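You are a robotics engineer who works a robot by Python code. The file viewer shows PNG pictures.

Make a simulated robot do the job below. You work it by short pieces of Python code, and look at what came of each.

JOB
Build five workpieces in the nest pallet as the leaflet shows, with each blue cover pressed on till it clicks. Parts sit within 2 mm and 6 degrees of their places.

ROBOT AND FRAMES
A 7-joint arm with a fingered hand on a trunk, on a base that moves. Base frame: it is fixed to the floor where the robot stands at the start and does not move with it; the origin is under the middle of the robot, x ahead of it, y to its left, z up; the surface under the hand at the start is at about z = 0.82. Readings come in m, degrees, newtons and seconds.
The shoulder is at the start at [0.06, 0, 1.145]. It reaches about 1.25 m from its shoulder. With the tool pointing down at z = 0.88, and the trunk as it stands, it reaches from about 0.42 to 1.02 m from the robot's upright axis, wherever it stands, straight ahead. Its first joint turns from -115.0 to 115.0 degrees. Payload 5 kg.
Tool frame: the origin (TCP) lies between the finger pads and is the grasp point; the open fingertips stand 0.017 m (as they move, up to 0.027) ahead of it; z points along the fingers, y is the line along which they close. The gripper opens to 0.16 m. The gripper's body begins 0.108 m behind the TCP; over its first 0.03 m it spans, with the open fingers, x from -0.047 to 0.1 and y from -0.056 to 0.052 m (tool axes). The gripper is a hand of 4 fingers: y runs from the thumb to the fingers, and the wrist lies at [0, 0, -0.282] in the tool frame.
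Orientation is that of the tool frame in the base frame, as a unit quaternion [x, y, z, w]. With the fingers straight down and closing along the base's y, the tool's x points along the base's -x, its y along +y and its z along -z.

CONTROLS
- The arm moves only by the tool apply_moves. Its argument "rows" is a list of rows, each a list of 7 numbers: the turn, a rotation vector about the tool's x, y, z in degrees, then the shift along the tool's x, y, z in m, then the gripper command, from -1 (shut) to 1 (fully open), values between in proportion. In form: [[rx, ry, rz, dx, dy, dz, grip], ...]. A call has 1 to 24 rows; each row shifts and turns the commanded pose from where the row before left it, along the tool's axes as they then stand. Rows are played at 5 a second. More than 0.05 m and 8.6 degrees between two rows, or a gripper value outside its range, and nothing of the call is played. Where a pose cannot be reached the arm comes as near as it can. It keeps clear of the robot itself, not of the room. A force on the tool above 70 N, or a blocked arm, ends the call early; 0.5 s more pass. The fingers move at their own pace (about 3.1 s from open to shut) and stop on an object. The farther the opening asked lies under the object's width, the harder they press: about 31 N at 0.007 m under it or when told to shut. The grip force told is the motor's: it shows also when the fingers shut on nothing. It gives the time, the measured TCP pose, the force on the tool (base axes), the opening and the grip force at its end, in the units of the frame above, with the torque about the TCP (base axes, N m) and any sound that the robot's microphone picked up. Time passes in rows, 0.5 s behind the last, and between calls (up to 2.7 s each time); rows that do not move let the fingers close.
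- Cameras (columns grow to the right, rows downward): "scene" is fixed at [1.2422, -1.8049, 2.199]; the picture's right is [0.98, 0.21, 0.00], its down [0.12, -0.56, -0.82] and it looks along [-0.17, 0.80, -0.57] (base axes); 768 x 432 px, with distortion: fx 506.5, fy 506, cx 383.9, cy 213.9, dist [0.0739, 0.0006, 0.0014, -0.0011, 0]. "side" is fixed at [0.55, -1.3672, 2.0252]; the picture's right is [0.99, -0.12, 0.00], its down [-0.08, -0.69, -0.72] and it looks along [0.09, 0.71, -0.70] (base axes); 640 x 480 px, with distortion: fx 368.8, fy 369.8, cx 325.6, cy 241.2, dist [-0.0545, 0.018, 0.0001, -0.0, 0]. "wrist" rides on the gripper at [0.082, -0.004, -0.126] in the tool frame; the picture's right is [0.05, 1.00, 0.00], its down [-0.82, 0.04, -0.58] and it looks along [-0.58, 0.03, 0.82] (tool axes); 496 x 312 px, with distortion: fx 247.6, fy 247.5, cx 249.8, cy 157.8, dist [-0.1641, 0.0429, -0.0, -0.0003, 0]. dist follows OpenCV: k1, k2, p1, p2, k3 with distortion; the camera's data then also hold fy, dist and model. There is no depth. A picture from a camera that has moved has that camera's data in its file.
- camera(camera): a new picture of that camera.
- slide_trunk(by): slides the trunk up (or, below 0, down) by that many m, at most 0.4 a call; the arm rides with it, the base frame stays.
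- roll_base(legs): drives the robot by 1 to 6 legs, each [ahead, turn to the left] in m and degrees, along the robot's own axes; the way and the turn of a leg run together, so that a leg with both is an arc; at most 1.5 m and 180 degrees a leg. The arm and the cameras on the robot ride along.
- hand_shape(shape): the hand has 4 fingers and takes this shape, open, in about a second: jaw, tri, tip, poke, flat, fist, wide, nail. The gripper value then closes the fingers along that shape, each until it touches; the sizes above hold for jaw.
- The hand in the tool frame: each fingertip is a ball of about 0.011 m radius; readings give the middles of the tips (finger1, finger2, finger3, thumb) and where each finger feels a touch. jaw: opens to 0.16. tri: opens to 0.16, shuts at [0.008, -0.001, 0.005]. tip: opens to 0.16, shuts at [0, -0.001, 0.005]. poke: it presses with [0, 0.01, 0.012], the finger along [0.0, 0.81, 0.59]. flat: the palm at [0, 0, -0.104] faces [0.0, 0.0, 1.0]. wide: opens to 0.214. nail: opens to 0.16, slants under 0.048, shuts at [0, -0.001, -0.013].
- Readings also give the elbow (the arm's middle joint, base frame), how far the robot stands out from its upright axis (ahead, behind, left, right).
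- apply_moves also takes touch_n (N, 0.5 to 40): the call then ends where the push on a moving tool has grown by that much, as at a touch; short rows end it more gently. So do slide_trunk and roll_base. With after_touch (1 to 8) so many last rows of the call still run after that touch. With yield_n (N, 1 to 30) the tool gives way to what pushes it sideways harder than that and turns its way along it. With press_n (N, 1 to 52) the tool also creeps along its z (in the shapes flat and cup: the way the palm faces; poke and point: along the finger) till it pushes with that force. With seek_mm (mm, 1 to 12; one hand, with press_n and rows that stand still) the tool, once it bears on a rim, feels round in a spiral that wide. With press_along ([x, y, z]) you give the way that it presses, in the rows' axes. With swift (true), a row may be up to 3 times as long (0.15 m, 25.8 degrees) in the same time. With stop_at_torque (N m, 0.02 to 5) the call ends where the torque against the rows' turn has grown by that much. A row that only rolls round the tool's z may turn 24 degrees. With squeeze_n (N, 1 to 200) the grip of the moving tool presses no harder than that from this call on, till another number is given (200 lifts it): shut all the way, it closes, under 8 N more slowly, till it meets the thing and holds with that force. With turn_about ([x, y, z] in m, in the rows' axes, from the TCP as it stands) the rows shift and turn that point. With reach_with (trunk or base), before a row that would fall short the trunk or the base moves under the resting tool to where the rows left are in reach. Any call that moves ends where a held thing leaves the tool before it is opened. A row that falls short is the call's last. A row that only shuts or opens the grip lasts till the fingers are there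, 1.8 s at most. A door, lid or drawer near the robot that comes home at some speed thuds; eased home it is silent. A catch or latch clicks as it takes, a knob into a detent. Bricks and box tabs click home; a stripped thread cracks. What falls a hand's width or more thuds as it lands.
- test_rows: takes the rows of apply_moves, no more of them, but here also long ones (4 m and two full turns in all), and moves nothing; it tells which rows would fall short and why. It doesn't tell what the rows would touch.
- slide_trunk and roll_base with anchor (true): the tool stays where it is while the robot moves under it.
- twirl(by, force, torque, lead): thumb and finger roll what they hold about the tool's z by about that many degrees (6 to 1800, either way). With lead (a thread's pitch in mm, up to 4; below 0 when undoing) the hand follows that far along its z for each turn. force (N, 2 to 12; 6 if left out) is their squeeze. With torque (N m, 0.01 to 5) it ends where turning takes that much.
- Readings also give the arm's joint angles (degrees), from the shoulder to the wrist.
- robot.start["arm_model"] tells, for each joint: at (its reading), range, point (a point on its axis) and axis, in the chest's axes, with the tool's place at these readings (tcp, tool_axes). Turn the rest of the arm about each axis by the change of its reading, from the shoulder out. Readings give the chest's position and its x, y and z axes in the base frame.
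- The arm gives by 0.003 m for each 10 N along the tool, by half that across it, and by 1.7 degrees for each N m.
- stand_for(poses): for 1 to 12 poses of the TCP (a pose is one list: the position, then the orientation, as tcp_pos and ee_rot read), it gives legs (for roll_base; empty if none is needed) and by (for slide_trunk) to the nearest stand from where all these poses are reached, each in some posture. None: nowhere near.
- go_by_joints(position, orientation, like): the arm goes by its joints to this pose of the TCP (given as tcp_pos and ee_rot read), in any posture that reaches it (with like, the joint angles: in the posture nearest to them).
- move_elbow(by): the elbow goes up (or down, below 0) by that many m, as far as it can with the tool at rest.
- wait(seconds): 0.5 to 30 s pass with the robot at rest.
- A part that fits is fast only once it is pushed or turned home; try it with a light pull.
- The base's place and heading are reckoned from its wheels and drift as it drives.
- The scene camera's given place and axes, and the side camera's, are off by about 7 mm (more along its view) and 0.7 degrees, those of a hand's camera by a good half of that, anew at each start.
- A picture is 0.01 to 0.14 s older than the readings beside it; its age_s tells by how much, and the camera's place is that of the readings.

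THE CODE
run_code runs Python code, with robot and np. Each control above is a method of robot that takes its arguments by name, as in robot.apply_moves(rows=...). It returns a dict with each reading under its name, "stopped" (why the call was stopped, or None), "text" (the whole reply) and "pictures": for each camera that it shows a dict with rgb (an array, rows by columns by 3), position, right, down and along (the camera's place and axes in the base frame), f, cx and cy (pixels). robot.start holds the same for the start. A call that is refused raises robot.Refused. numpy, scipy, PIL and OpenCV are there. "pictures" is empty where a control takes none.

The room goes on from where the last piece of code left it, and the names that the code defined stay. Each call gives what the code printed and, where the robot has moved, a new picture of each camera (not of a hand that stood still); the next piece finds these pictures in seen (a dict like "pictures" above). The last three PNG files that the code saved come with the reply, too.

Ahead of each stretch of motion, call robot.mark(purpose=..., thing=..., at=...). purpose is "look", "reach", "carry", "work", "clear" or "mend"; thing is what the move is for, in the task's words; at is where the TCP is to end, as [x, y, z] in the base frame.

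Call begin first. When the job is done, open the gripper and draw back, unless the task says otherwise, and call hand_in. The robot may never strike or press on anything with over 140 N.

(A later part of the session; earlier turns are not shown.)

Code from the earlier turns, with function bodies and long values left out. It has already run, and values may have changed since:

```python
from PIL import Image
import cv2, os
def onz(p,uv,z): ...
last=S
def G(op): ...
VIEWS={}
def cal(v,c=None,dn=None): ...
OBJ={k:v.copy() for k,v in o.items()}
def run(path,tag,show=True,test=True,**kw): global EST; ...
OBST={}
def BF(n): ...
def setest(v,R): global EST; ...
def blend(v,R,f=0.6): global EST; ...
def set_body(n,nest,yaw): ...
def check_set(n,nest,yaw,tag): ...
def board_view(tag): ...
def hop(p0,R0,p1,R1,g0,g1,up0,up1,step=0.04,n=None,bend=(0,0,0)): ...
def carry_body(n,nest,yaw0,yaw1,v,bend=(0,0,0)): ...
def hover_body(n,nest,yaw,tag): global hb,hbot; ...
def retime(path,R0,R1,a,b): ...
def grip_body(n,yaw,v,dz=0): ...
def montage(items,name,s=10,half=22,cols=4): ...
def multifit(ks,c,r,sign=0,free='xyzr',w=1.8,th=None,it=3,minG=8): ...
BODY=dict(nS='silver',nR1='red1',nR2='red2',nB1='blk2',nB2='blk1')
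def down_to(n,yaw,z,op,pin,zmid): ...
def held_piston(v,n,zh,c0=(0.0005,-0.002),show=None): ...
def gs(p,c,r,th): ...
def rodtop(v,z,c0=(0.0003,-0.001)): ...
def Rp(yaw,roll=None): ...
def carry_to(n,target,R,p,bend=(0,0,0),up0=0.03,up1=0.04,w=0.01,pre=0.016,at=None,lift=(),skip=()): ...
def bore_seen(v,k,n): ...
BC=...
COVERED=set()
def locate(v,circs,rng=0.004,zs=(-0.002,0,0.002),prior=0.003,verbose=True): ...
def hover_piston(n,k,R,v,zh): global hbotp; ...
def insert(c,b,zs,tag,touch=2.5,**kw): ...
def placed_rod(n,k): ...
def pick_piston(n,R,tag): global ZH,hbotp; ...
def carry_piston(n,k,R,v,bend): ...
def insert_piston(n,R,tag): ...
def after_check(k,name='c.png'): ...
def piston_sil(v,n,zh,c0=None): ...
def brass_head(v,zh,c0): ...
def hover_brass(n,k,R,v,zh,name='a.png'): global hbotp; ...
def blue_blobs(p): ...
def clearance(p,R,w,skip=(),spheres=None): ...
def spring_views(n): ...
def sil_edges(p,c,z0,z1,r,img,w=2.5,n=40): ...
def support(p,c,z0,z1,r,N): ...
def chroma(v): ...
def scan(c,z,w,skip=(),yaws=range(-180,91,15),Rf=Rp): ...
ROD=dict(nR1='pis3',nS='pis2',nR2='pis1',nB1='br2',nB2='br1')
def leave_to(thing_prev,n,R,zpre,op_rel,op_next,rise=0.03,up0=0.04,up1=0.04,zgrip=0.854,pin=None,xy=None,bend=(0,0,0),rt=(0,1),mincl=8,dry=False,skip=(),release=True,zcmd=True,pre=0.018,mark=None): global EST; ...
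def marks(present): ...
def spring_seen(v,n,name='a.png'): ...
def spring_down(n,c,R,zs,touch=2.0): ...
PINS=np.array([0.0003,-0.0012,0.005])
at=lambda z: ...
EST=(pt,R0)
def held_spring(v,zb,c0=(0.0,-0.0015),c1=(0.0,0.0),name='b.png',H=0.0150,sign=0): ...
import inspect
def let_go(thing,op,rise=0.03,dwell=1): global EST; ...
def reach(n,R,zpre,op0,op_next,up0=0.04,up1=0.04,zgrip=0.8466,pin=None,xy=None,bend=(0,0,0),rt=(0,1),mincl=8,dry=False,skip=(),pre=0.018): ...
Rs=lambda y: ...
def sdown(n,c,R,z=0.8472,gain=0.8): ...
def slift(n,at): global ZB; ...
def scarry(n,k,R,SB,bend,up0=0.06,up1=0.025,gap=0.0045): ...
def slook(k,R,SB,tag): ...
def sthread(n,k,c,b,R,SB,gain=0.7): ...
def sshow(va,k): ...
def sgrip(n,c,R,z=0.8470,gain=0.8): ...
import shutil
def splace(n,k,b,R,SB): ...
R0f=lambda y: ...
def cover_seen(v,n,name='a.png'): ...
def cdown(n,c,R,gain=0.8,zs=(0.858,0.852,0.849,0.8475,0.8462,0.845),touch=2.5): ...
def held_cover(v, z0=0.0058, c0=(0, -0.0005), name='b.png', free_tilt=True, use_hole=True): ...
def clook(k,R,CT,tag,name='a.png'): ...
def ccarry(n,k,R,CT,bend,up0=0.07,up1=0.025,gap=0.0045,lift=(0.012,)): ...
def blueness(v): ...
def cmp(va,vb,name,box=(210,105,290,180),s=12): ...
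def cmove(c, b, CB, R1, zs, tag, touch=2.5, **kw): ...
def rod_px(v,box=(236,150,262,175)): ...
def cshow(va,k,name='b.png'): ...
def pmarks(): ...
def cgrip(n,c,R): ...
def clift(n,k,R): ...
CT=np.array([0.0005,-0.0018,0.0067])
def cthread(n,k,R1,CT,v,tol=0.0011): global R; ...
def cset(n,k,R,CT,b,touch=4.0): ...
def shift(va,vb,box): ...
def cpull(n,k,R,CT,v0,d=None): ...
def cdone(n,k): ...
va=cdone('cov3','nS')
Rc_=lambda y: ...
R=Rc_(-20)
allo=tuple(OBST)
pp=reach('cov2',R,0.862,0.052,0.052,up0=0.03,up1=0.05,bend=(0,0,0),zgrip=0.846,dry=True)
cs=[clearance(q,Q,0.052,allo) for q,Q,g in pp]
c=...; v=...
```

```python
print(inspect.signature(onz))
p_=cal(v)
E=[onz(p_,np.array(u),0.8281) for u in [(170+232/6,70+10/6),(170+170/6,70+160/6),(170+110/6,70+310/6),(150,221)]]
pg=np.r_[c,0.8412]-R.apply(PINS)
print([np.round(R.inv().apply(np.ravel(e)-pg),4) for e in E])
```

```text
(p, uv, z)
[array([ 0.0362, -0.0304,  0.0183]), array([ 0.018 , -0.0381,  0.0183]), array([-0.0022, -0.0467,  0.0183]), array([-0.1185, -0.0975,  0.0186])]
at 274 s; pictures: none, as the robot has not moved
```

```python
def cdown(n,c,R,gain=0.8,zs=(0.858,0.852,0.849,0.8475,0.8462,0.845),touch=2.5,op=None):
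    pt,R0=EST; cur_=(pt+R.apply(PINS))[:2]; cc=cur_+gain*(c-cur_)
    at=lambda z:np.r_[cc,z-0.005]-R.apply(PINS)
    r=run([(at(z),R,G(op or OPC)) for z in zs],'down '+n,touch_n=touch)
    v=board_view('g'+n); pt,Rt=setest(v,R); c2=cover_seen(v,n); q=Rt.inv().apply(np.r_[c2,0.8406]-pt); print('in tool',q)
    return v,q
OPC=0.048
q=cgrip('cov2',c,R)
```

```text
down cov2 | time: 276.2 ; tcp_pos: [0.335, -0.4169, 0.8474] ; ee_rot: [0.173, 0.985, -0.001, 0.001] ; wrist_force: [-0.7, -0.1, 0.4] ; wrist_torque: [0.0, -0.02, -0.04] ; opening: 0.048 ; grip_force: 0.0 ; fingertips: [[0.0301, 0.1247, -0.0145], [-0.0002, 0.0345, 0.0063], [-0.0293, 0.1237, -0.0143], [0.0005, -0.0355, 0.0043]] ; touch: [-, -, -, [-0.0021, -0.0409, 0.0192]] ; stopped in row 6: the force on the tool changed by as much as was asked; the commanded pose now lies on the row's line, as far along as the tool got
gcov2 cam [ 0.2562 -0.3914  0.9723] camT [ 0.0825 -0.0031 -0.1251]
dn mm [ 0.5329 -0.2287  0.4595] med 0.295 inl 263 / 404 sd [0.0566 0.0263 0.0736]
tcp [ 0.3349 -0.4159  0.8466] miss mm None rot err [0.2011 0.0189 0.1222]
cover [ 0.335  -0.4163  0.8406] map [ 0.3353 -0.4167] res 0.42 92
in tool [-0.0002 -0.0003  0.006 ]
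close | time: 278.0 ; tcp_pos: [0.3355, -0.4168, 0.8471] ; ee_rot: [0.173, 0.985, -0.003, 0.0] ; wrist_force: [-0.6, -1.6, 2.3] ; mean force: [-0.38, -1.11, 2.39] ; wrist_torque: [-0.12, 0.04, 0.04] ; opening: 0.0365 ; grip_force: 4.4 ; fingertips: [[0.0302, 0.1072, -0.001], [0.0, 0.0264, 0.0056], [-0.0311, 0.1073, -0.0019], [0.0, -0.0308, 0.004]] ; touch: [-, [0.0001, 0.0188, 0.007], -, [0.0005, -0.0255, 0.011]]
ccov2 cam [ 0.2572 -0.3911  0.9721] camT [ 0.0822 -0.0033 -0.1251]
dn mm [ 0.2412 -0.123  -0.1818] med 0.296 inl 201 / 320 sd [0.045  0.028  0.0662]
tcp [ 0.3358 -0.4159  0.8459] miss mm None rot err [ 0.0314 -0.0255  0.1355]
cover [ 0.3351 -0.4175  0.8406] map [ 0.3353 -0.4167] res 0.34 72
in tool [ 0.0001 -0.0017  0.0053]
held top [ 0.0007 -0.0017  0.0041] tilt deg [0.0105 0.9433] sd [0.1833 0.0429 0.3216] [0.3647 0.3785] res 0.23
at 278 s; pictures: scene, wrist, side, a.png
```

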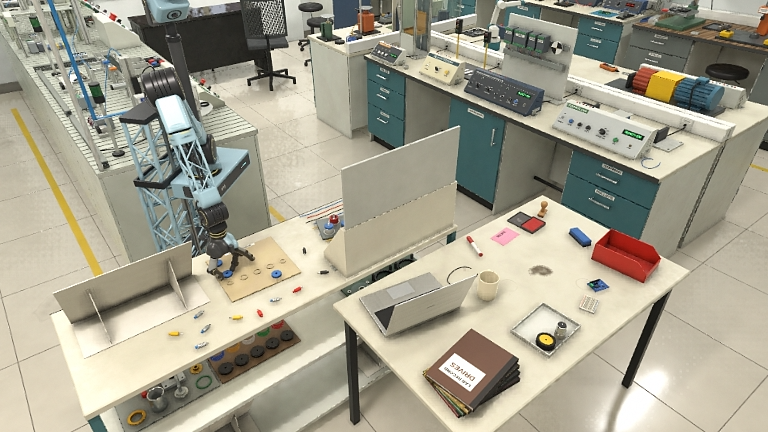

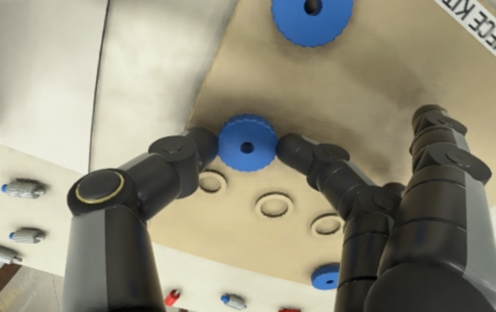

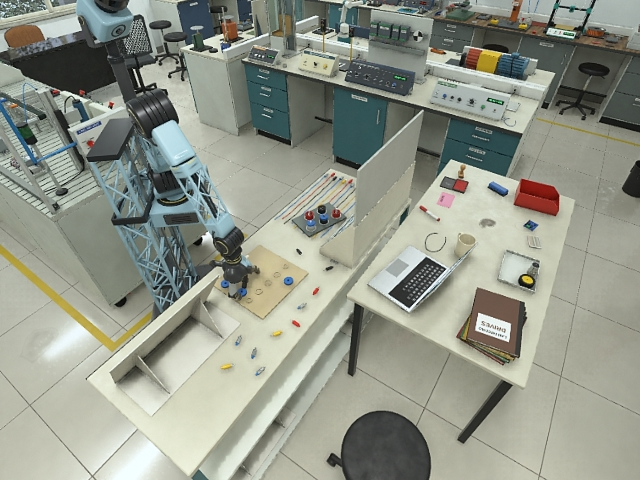

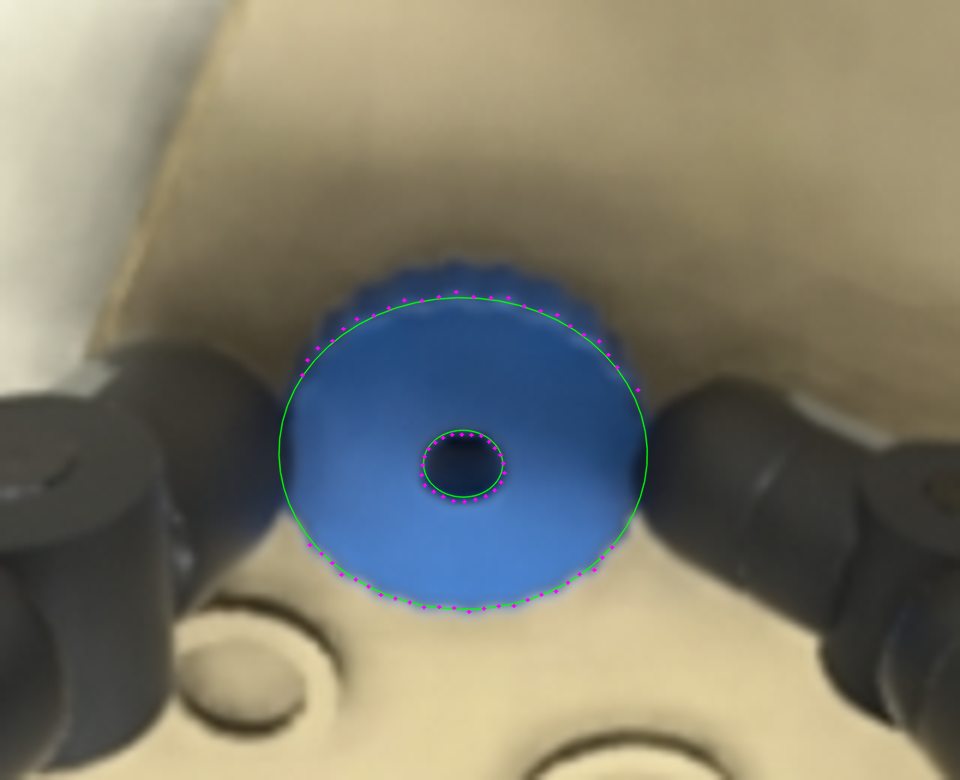

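```python
x0=held_cover(VIEWS['ccov2'],0.0058,name=None)
x=clift('cov2','nR1',R)
if abs(np.degrees(x[3]-x0[3]))<2.5 and abs(np.degrees(x[4]-x0[4]))<3 and abs(x[0]-x0[0]+0.6*(x[2]-x0[2]))<0.001:
    CT=np.array([q[0]-0.0001,x[1],q[2]+0.0006]); R=Rp(-12,-0.8)
    v,b=ccarry('cov2','nR1',R,CT,bend=(-0.03,0.05,0))
    x=held_cover(v,0.0058)
```

```text
held top [ 0.0007 -0.0017  0.0041] tilt deg [0.0103 0.9368] sd [0.1834 0.0429 0.322 ] [0.3648 0.3788] res 0.24
lift | time: 279.0 ; tcp_pos: [0.3347, -0.4167, 0.8601] ; ee_rot: [0.173, 0.985, -0.003, 0.0] ; wrist_force: [0.0, -0.6, 0.2] ; wrist_torque: [-0.01, 0.0, -0.02] ; opening: 0.0369 ; grip_force: 5.3 ; fingertips: [[0.0301, 0.1005, 0.0016], [0.0, 0.0264, 0.0056], [-0.0302, 0.1001, 0.0016], [0.0, -0.0308, 0.004]] ; touch: [-, [-0.0004, 0.0181, 0.0063], -, [0.0007, -0.0202, 0.0073]]
tcov2 cam [ 0.258  -0.3906  0.9873] camT [ 0.0809 -0.0024 -0.1273]
held top [ 0.001  -0.0016  0.003 ] tilt deg [0.9735 3.9164] sd [0.1992 0.0443 0.342 ] [0.3664 0.359 ] res 0.21
dn mm [-0.5701 -0.3108 -1.6255] med 0.196 inl 174 / 220 sd [0.0608 0.0336 0.074 ]
place clearance (np.float64(0.02286458827583302), 'nR1')
20 ['0.872', '0.899', '0.912', '0.920', '0.925', '0.929', '0.933', '0.935', '0.937', '0.938', '0.939', '0.940', '0.940', '0.939', '0.938', '0.936', '0.933', '0.921', '0.912', '0.907'] ['32', '53', '67', '74', '79', '84', '87', '89', '78', '57', '39', '42', '39', '38', '38', '36', '36', '29', '22', '20']
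carry cov2 | time: 283.4 ; tcp_pos: [0.7841, 0.0057, 0.907] ; ee_rot: [0.104, 0.995, -0.008, -0.001] ; wrist_force: [0.0, -0.8, 0.3] ; wrist_torque: [0.04, 0.01, -0.02] ; opening: 0.0361 ; grip_force: 5.1 ; fingertips: [[0.0301, 0.1005, 0.0016], [0.0, 0.0264, 0.0056], [-0.0302, 0.1001, 0.0016], [0.0, -0.0308, 0.004]] ; touch: [-, [0.0, 0.0187, 0.0059], -, [0.0001, -0.0195, 0.0061]]
hcov2 cam [0.7051 0.0207 1.0332] camT [ 0.0804 -0.0037 -0.1261]
dn mm [-0.3595 -0.4117  0.0303] med 0.218 inl 135 / 187 sd [0.044  0.0344 0.1411]
tcp [0.7854 0.0055 0.9072] miss mm [-0.3282 -0.6334 -0.144 ] rot err [-0.0622  0.0295  0.1463]
cover bottom world [0.7851 0.0038 0.8889] off mm [-0.3334 -0.6541] top z 0.9012579752199519
held top [ 0.0007 -0.0016  0.004 ] tilt deg [-0.457   1.3129] sd [0.2041 0.0485 0.352 ] [0.4028 0.3863] res 0.29
at 283 s; pictures: scene, wrist, side, a.png, b.png
```

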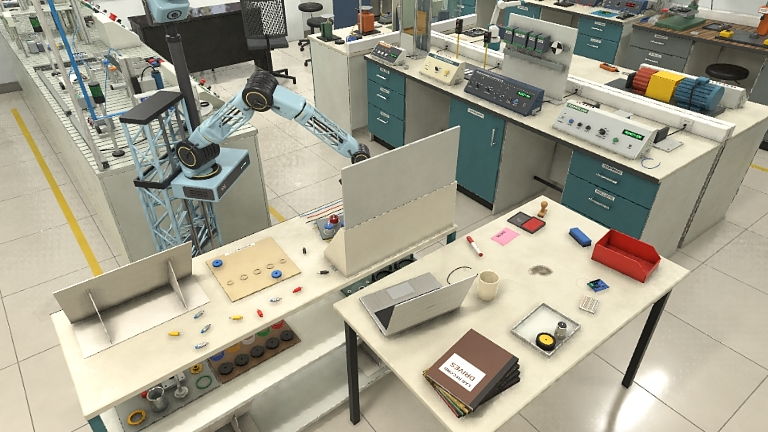

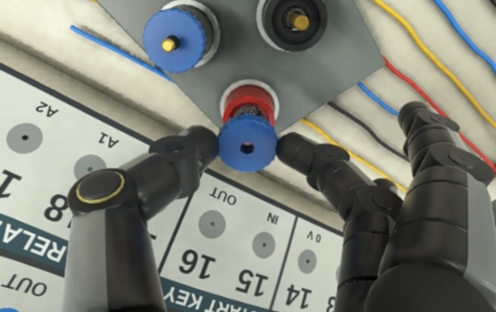

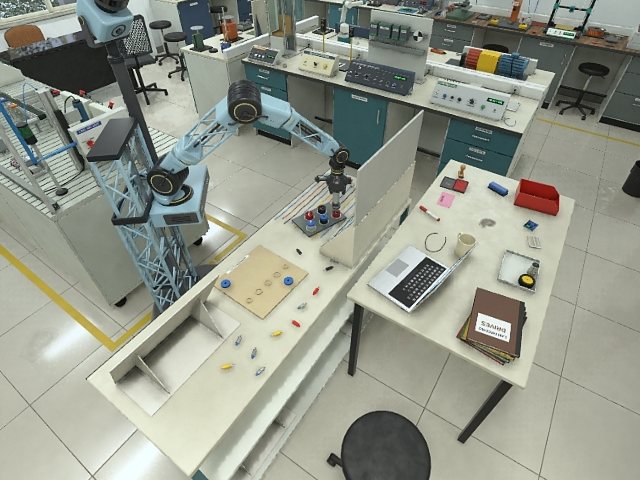

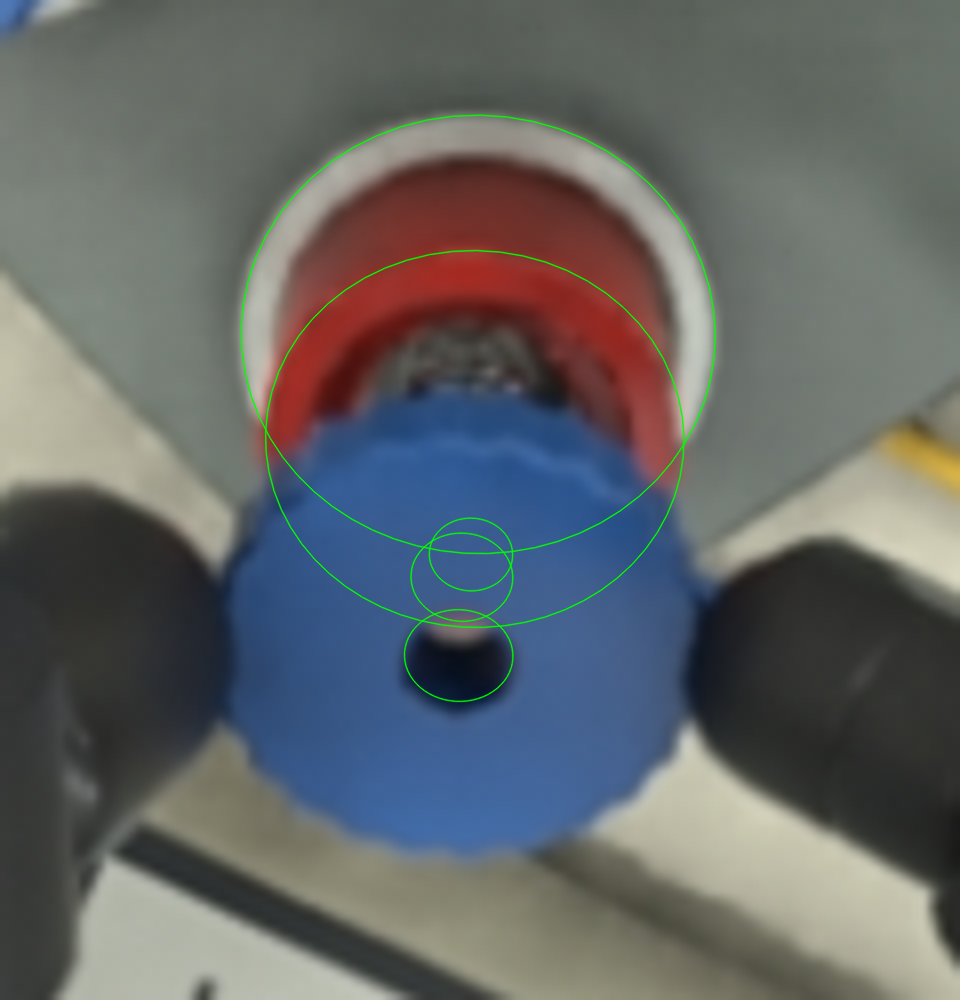

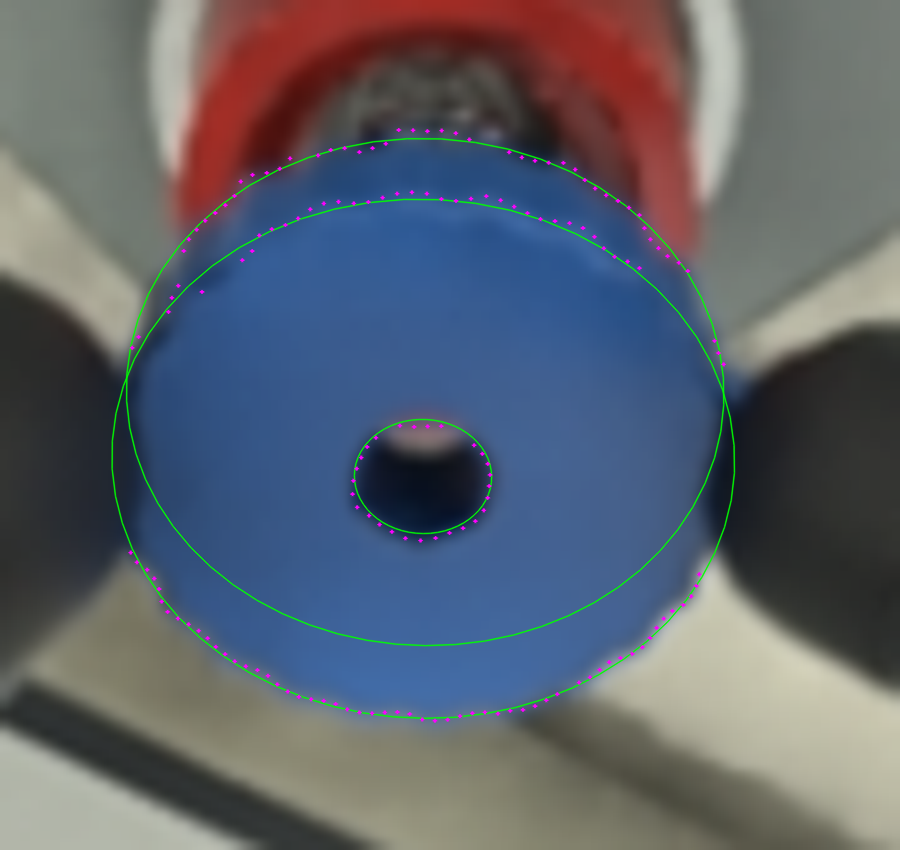

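```python
CT=np.array([-0.0003,-0.0016,0.0056])
v,b,ok=cthread('cov2','nR1',R,CT,v); print(ok)
if ok and np.linalg.norm(b[:2]-BC['nR1'])<0.0018:
    shutil.copy('a.png','c.png')
    v,b,sn=cset('cov2','nR1',R,CT,b); print(sn)
```

```text
thread | time: 285.5 ; tcp_pos: [0.7843, 0.005, 0.8845] ; ee_rot: [0.103, 0.995, -0.008, -0.001] ; wrist_force: [0.4, 0.0, 0.3] ; wrist_torque: [0.01, 0.02, -0.03] ; opening: 0.0361 ; grip_force: 4.9 ; fingertips: [[0.0301, 0.1005, 0.0016], [0.0, 0.0264, 0.0056], [-0.0302, 0.1001, 0.0016], [0.0, -0.0308, 0.004]] ; touch: [-, [-0.0001, 0.0189, 0.0064], -, [-0.0005, -0.0195, 0.0062]]
icov2 cam [0.7041 0.0204 1.0118] camT [ 0.0817 -0.0034 -0.1272]
dn mm [ 0.6463  0.3202 -0.8079] med 0.197 inl 118 / 164 sd [0.0366 0.0279 0.1137]
tcp [0.7854 0.0059 0.8849] miss mm [-0.0358 -0.1647 -0.0575] rot err [-0.1414  0.048   0.2147]
cover bottom world [0.7853 0.0041 0.8669] off mm [-0.0937 -0.3942] top z 0.8793449092822648
True
press on | time: 287.5 ; tcp_pos: [0.7851, 0.0065, 0.8785] ; ee_rot: [0.104, 0.995, -0.008, -0.001] ; wrist_force: [0.2, 0.6, 0.9] ; wrist_torque: [0.02, -0.01, 0.01] ; opening: 0.0361 ; grip_force: 5.4 ; fingertips: [[0.0301, 0.1005, 0.0016], [0.0, 0.0264, 0.0056], [-0.0302, 0.1001, 0.0016], [0.0, -0.0308, 0.004]] ; touch: [-, [0.0004, 0.0189, 0.0054], -, [0.0001, -0.0203, 0.0069]] ; heard: snap ; stopped in row 7: the force on the tool changed by as much as was asked; the commanded pose now lies on the row's line, as far along as the tool got
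scov2 cam [0.7044 0.0214 1.0034] camT [ 0.0821 -0.0041 -0.1248]
dn mm [ 0.4004 -0.4128  0.9016] med 0.204 inl 114 / 148 sd [0.0354 0.028  0.0933]
tcp [0.7856 0.0063 0.8783] miss mm None rot err [-0.0216 -0.0447  0.1695]
cover bottom world [0.7856 0.0046 0.8604] off mm [0.1798 0.1106] top z 0.8727500849706082
True
at 288 s; pictures: scene, wrist, side, c.png, a.png
```

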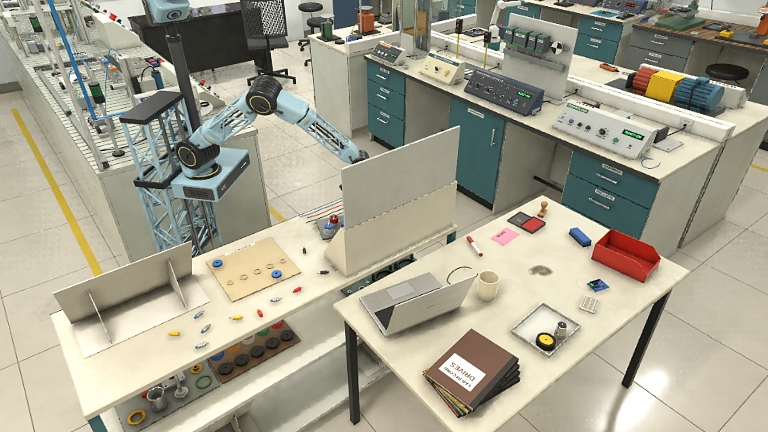

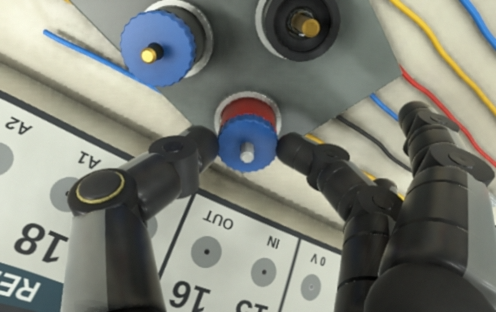

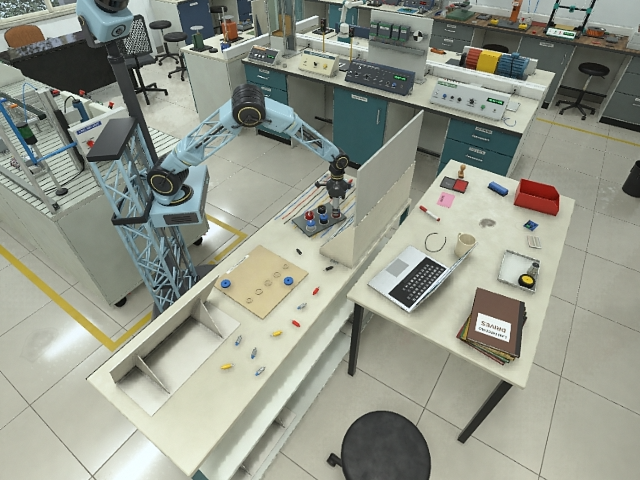

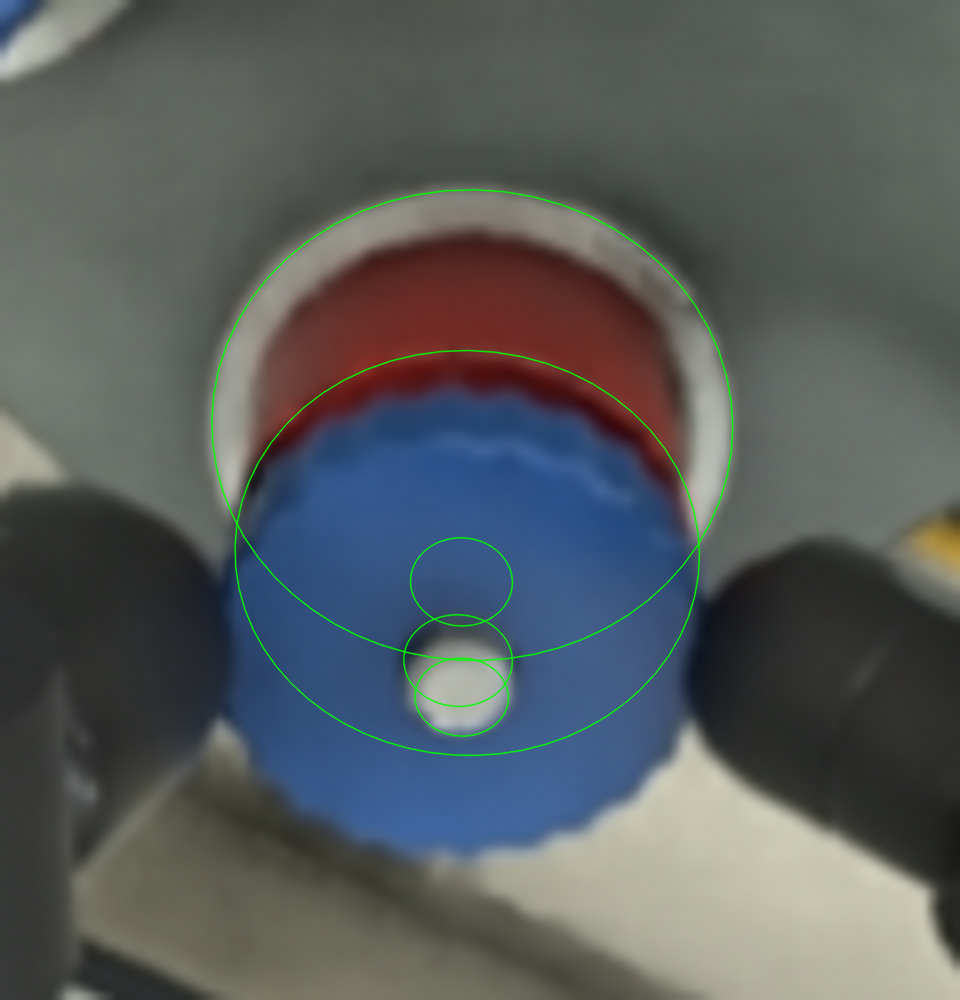

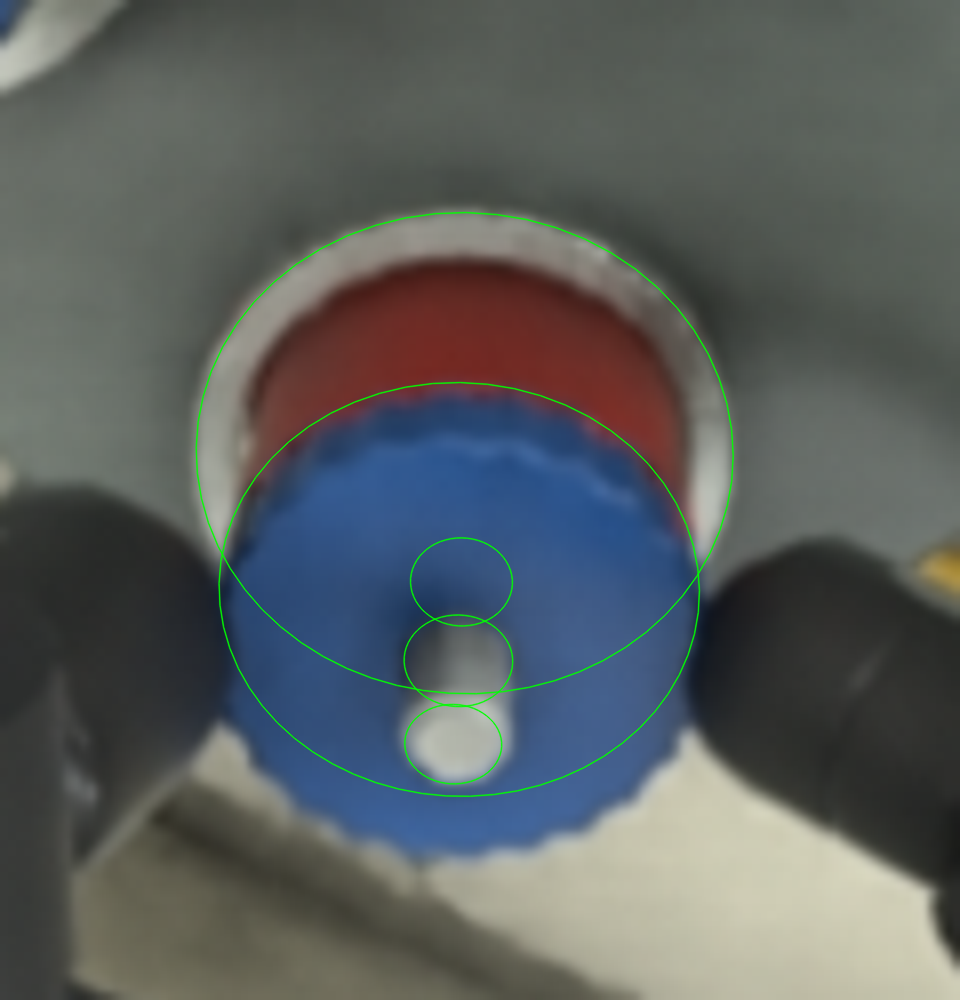

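```python
v=cpull('cov2','nR1',R,CT,v)
```

```text
light pull | time: 288.1 ; tcp_pos: [0.7846, 0.0067, 0.8798] ; ee_rot: [0.104, 0.995, -0.008, -0.001] ; wrist_force: [-0.5, -0.3, -0.5] ; wrist_torque: [-0.03, -0.02, -0.04] ; opening: 0.0361 ; grip_force: 5.4 ; fingertips: [[0.0301, 0.1005, 0.0016], [0.0, 0.0264, 0.0056], [-0.0302, 0.1001, 0.0016], [0.0, -0.0308, 0.004]] ; touch: [-, [0.0002, 0.0193, 0.0061], -, [-0.0002, -0.0204, 0.007]]
pullcov2 cam [0.7029 0.0216 1.0066] camT [ 0.0831 -0.0044 -0.1267]
dn mm [ 2.2643 -0.2682 -0.7841] med 0.253 inl 113 / 153 sd [0.0445 0.0297 0.1095]
tcp [0.7858 0.0063 0.8798] miss mm [ 0.1751 -0.0149  0.1836] rot err [-0.113   0.0281  0.0571]
cover bottom world [0.7857 0.0046 0.8618] off mm [0.3288 0.0672] top z 0.874188530937418
lift mm 1.4356309138782164 rod (array([0.1, 0. ]), 0.996) cover far rim (array([ 0.2, -0.4]), 0.962) cover near rim (array([-0.1, -0.1]), 0.97) ring (array([-0.5, -0.9]), 0.981)
at 288 s; pictures: scene, wrist, side, a.png, b.png
```

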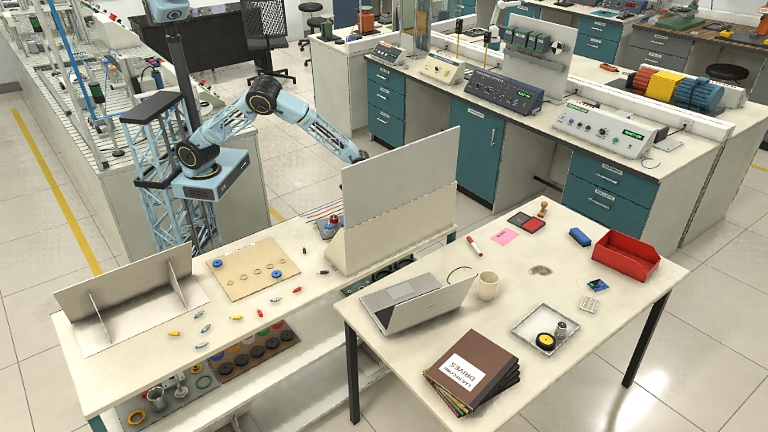

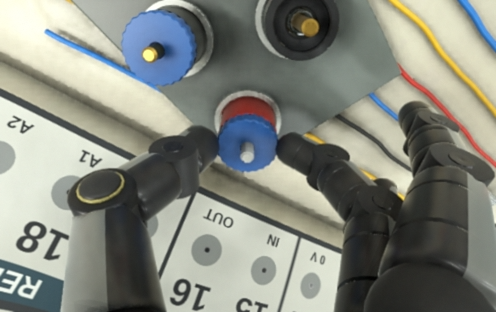

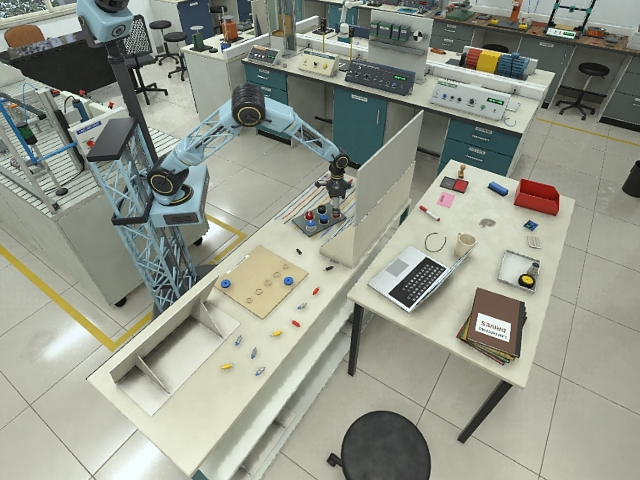

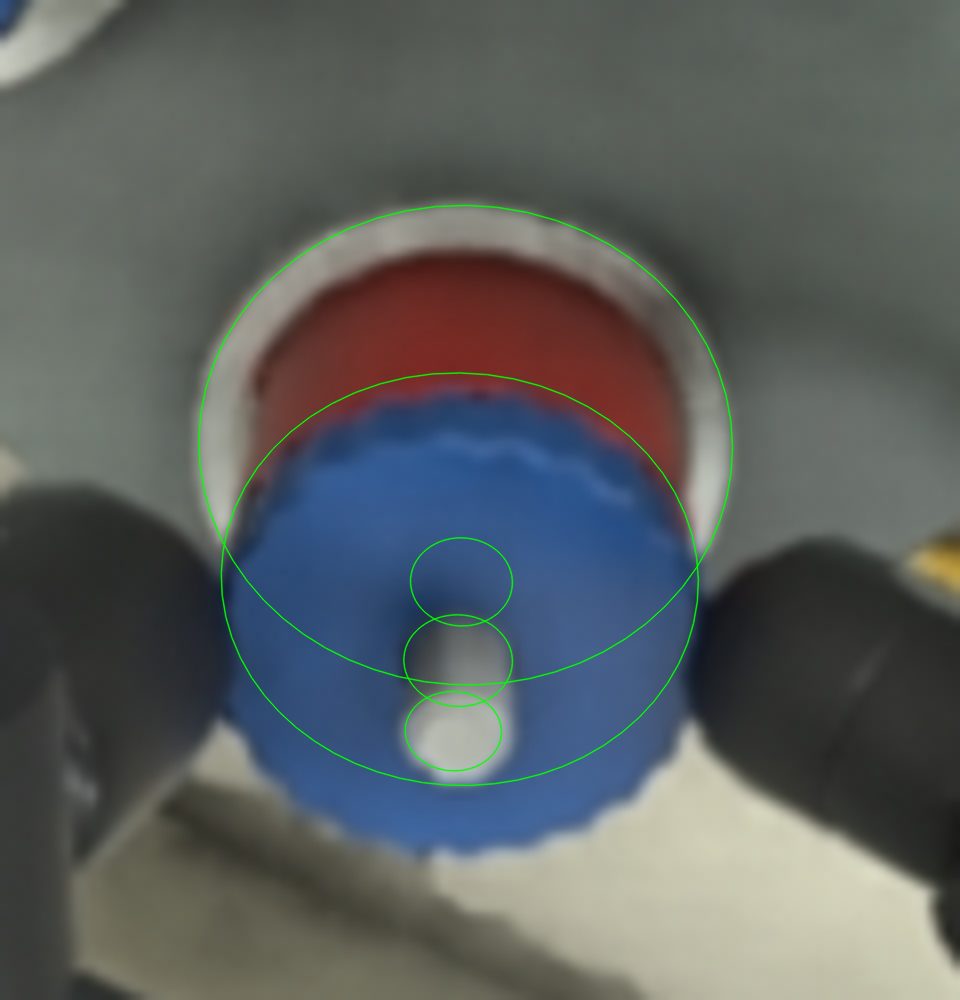

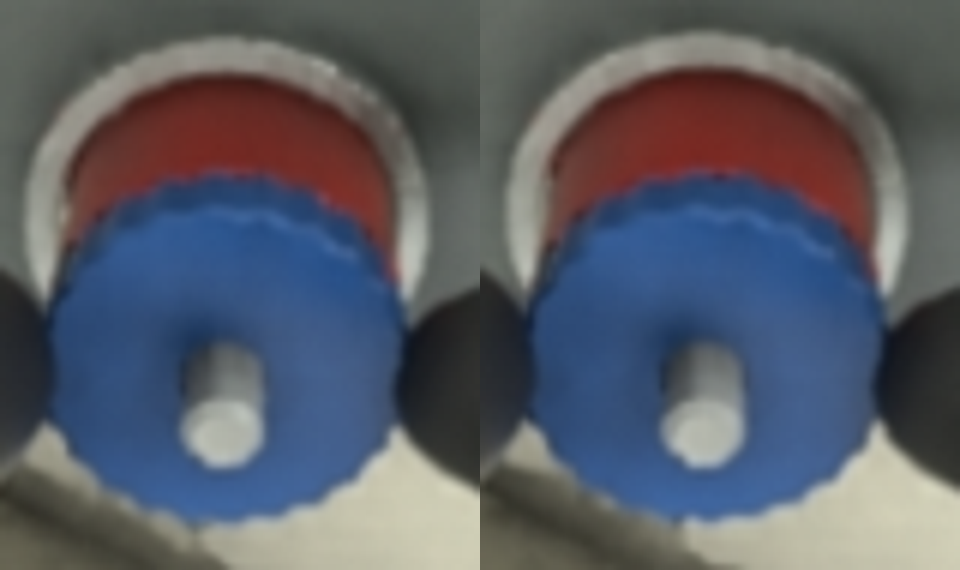

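```python
def cback():
    pt=EST[0].copy()
    run([(pt+[0,0,-d],R,-1) for d in (0.0012,0.0024,0.0036,0.0046)],'seat',touch_n=2.5)
    v,b=clook(KK,R,CT,'back'+KK); return v
KK='nR1'; cback()
va=cdone('cov2','nR1'); shutil.copy('b.png','c.png')
blend(va,R); R=Rc_(-38)
r=reach('cov5',R,0.862,0.052,0.052,up0=0.03,up1=0.05,bend=(-0.10,0.06,0),zgrip=0.846)
v=board_view('pc5'); pt,Rt=setest(v,R); c=cover_seen(v,'cov5'); print('in tool',Rt.inv().apply(np.r_[c,0.8406]-pt))
```

```text
seat | time: 289.4 ; tcp_pos: [0.7842, 0.0069, 0.8781] ; ee_rot: [0.104, 0.995, -0.008, -0.001] ; wrist_force: [-0.3, -0.8, 1.4] ; wrist_torque: [0.01, 0.01, 0.04] ; opening: 0.0361 ; grip_force: 5.3 ; fingertips: [[0.0301, 0.1005, 0.0016], [0.0, 0.0264, 0.0056], [-0.0302, 0.1001, 0.0016], [0.0, -0.0308, 0.004]] ; touch: [-, [0.0003, 0.0187, 0.0059], -, [0.0002, -0.0202, 0.0068]] ; stopped in row 4: the force on the tool changed by as much as was asked; the commanded pose now lies on the row's line, as far along as the tool got
backnR1 cam [0.704  0.0213 1.0037] camT [ 0.0815 -0.0045 -0.1255]
dn mm [ 1.1381 -0.0647  0.316 ] med 0.236 inl 110 / 151 sd [0.04   0.0264 0.0957]
tcp [0.7857 0.0062 0.8779] miss mm None rot err [-0.1038  0.0435  0.0636]
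cover bottom world [0.7857 0.0045 0.86  ] off mm [0.2656 0.0027] top z 0.8723642763482365
release | time: 291.6 ; tcp_pos: [0.7862, 0.0061, 0.909] ; ee_rot: [0.104, 0.995, -0.008, 0.0] ; wrist_force: [0.3, -0.5, -0.4] ; wrist_torque: [-0.02, -0.01, 0.02] ; opening: 0.0516 ; grip_force: 0.1 ; fingertips: [[0.0298, 0.1254, -0.0151], [0.0002, 0.0363, 0.0061], [-0.0304, 0.1241, -0.0145], [-0.0005, -0.0376, 0.0038]]
after132 cam [0.7059 0.0217 1.0352] camT [ 0.0816 -0.0034 -0.1263]
dn mm [ 0.1479 -0.8964 -0.1772] med 0.221 inl 157 / 219 sd [0.0459 0.0316 0.1296]
cover top (array([0.7846, 0.0048, 0.874 ]), 0.0195, 0.23537331211853824, 80) off mm [-0.7871  0.3073]
cover top (z fixed) (array([0.7857, 0.0047, 0.8722]), 0.0195, 0.36544243620870587, 83) off mm [0.2515 0.1555]
rod (array([0.7851, 0.0048, 0.884 ]), 0.0036, 0.6319938924554969, 24)
15 ['27', '28', '29', '36', '31', '34', '40', '56', '72', '59', '48', '58', '45', '34', '31']
above cov5 | time: 294.9 ; tcp_pos: [0.5245, -0.3795, 0.8672] ; ee_rot: [0.326, 0.945, -0.002, -0.001] ; wrist_force: [0.0, 0.2, 0.3] ; wrist_torque: [0.01, -0.02, 0.0] ; opening: 0.0516 ; grip_force: 0.0 ; fingertips: [[0.0298, 0.1254, -0.0151], [0.0002, 0.0363, 0.0061], [-0.0304, 0.1241, -0.0145], [-0.0005, -0.0376, 0.0038]]
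pc5 cam [ 0.4583 -0.3316  0.9928] camT [ 0.0817 -0.0037 -0.1255]
dn mm [ 0.8601 -0.5672 -0.6159] med 0.198 inl 419 / 520 sd [0.0179 0.0198 0.044 ]
tcp [ 0.5259 -0.38    0.8662] miss mm [-1.624   0.8752 -0.8219] rot err [ 0.049 -0.041 -0.047]
cover [ 0.5263 -0.3815  0.8406] map [ 0.5265 -0.3816] res 0.29 93
in tool [-0.0013 -0.0008  0.0256]
at 295 s; pictures: scene, wrist, side, b.png, c.png, a.png
```

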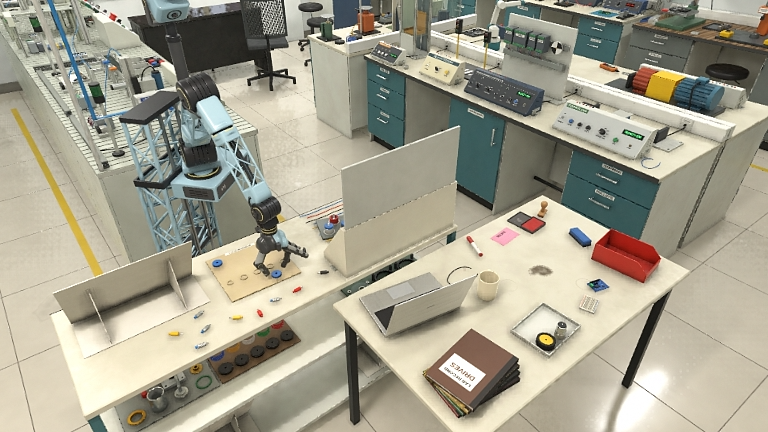

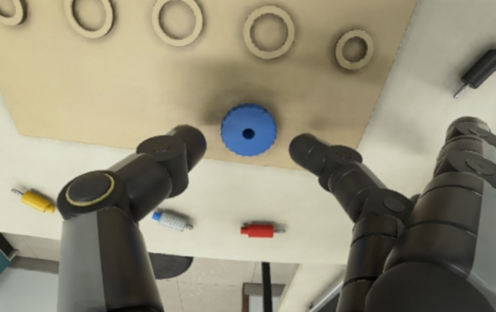

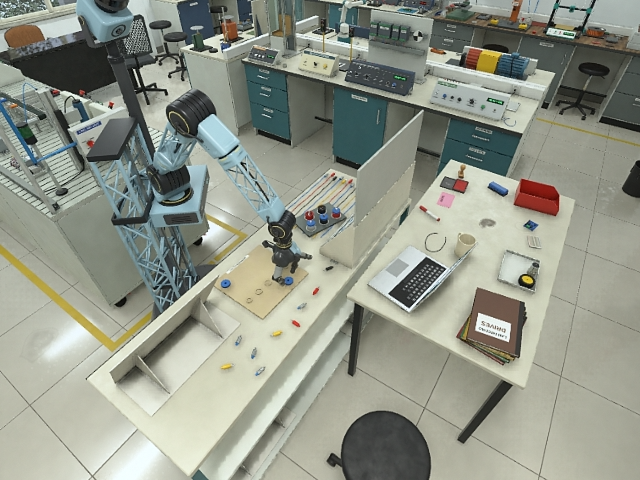

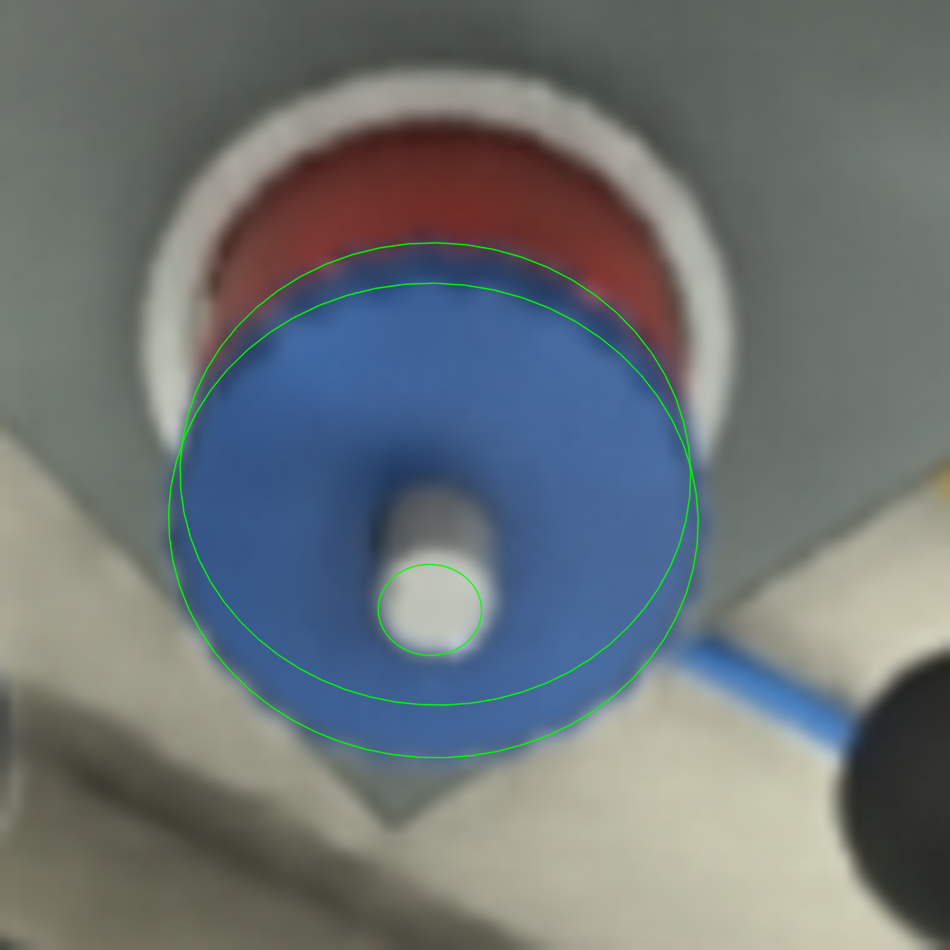

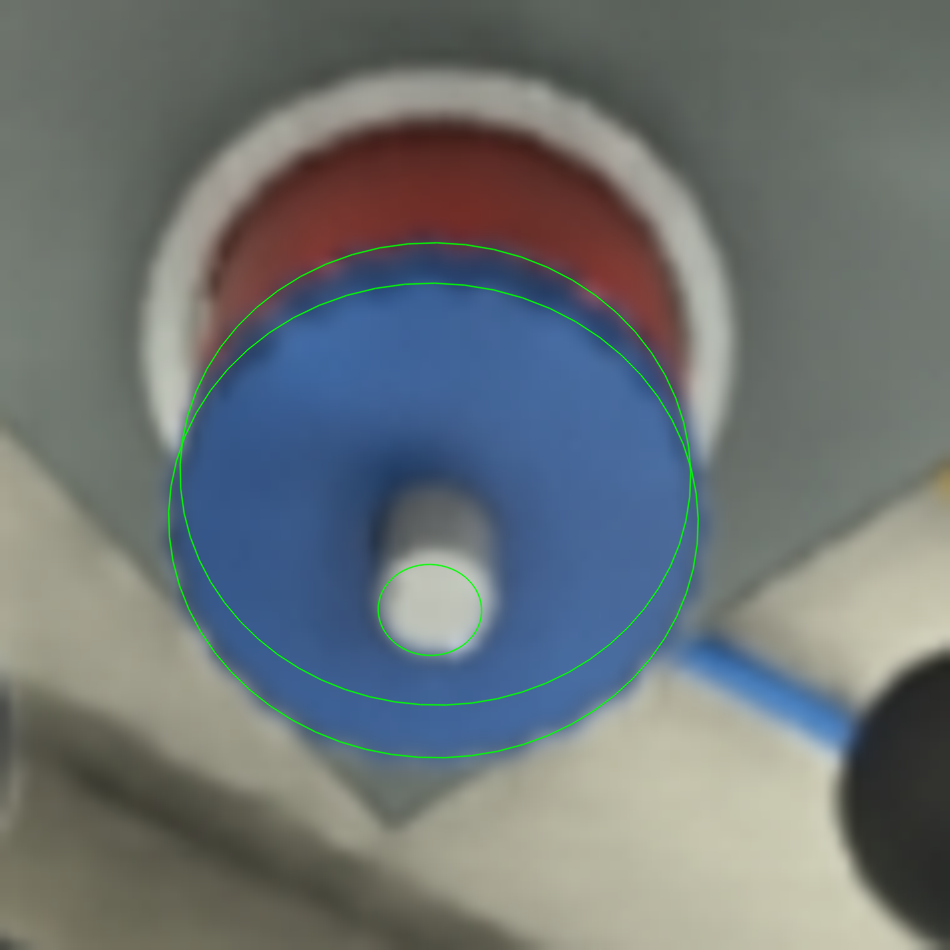

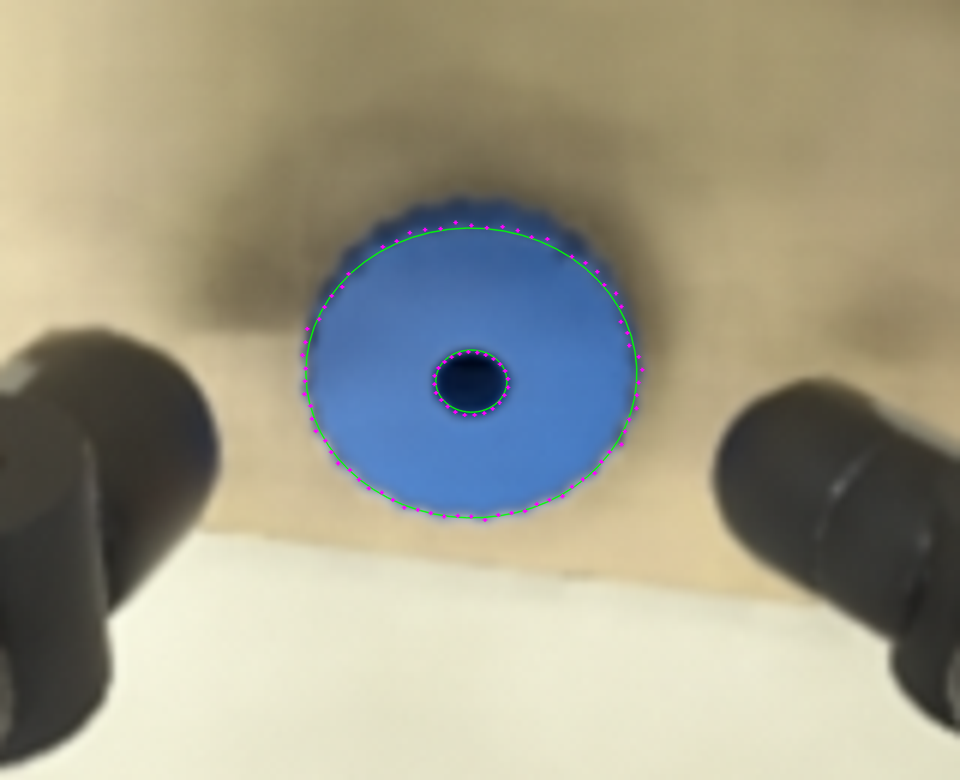

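```python
OPC=0.052
q=cgrip('cov5',c,R)
```

```text
down cov5 | time: 297.1 ; tcp_pos: [0.5261, -0.3815, 0.8461] ; ee_rot: [0.326, 0.945, -0.002, -0.001] ; wrist_force: [1.2, 0.0, 1.8] ; wrist_torque: [-0.02, 0.0, 0.01] ; opening: 0.0518 ; grip_force: 0.0 ; fingertips: [[0.0298, 0.1254, -0.0151], [0.0002, 0.0363, 0.0061], [-0.0304, 0.1241, -0.0145], [-0.0005, -0.0376, 0.0038]] ; touch: [-, -, -, [0.0005, -0.0445, 0.019]] ; stopped in row 6: the force on the tool changed by as much as was asked; the commanded pose now lies on the row's line, as far along as the tool got
gcov5 cam [ 0.4605 -0.3334  0.9732] camT [ 0.0814 -0.0031 -0.127 ]
dn mm [ 0.2685  0.0509 -1.3902] med 0.285 inl 310 / 465 sd [0.0199 0.0215 0.0458]
tcp [ 0.5277 -0.3812  0.8459] miss mm None rot err [-0.0557 -0.0762  0.0787]
cover [ 0.5264 -0.3813  0.8406] map [ 0.5265 -0.3816] res 0.37 93
in tool [ 0.001  -0.0008  0.0053]
close | time: 299.0 ; tcp_pos: [0.526, -0.3814, 0.8463] ; ee_rot: [0.326, 0.946, -0.002, 0.0] ; wrist_force: [1.5, -0.1, 1.9] ; mean force: [1.21, -0.02, 1.95] ; wrist_torque: [0.0, 0.0, 0.0] ; opening: 0.0352 ; grip_force: 4.6 ; fingertips: [[0.0299, 0.107, -0.0022], [0.0003, 0.0309, 0.0065], [-0.0306, 0.1091, -0.0028], [0.0005, -0.027, 0.0042]] ; touch: [-, [0.0012, 0.0233, 0.0082], -, [-0.0011, -0.0184, 0.009]]
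ccov5 cam [ 0.4603 -0.3332  0.9733] camT [ 0.0813 -0.003  -0.1271]
dn mm [ 0.278   0.0752 -1.3416] med 0.283 inl 248 / 385 sd [0.0193 0.0215 0.0548]
tcp [ 0.5275 -0.3811  0.8461] miss mm None rot err [-0.0822 -0.1022  0.0875]
cover [ 0.528  -0.3792  0.8406] map [ 0.5265 -0.3816] res 0.27 68
in tool [0.0008 0.0018 0.0055]
held top [0.0015 0.0016 0.0042] tilt deg [-2.495   2.2504] sd [0.2035 0.0456 0.3544] [0.3711 0.4039] res 0.23
at 299 s; pictures: scene, wrist, side, a.png
```

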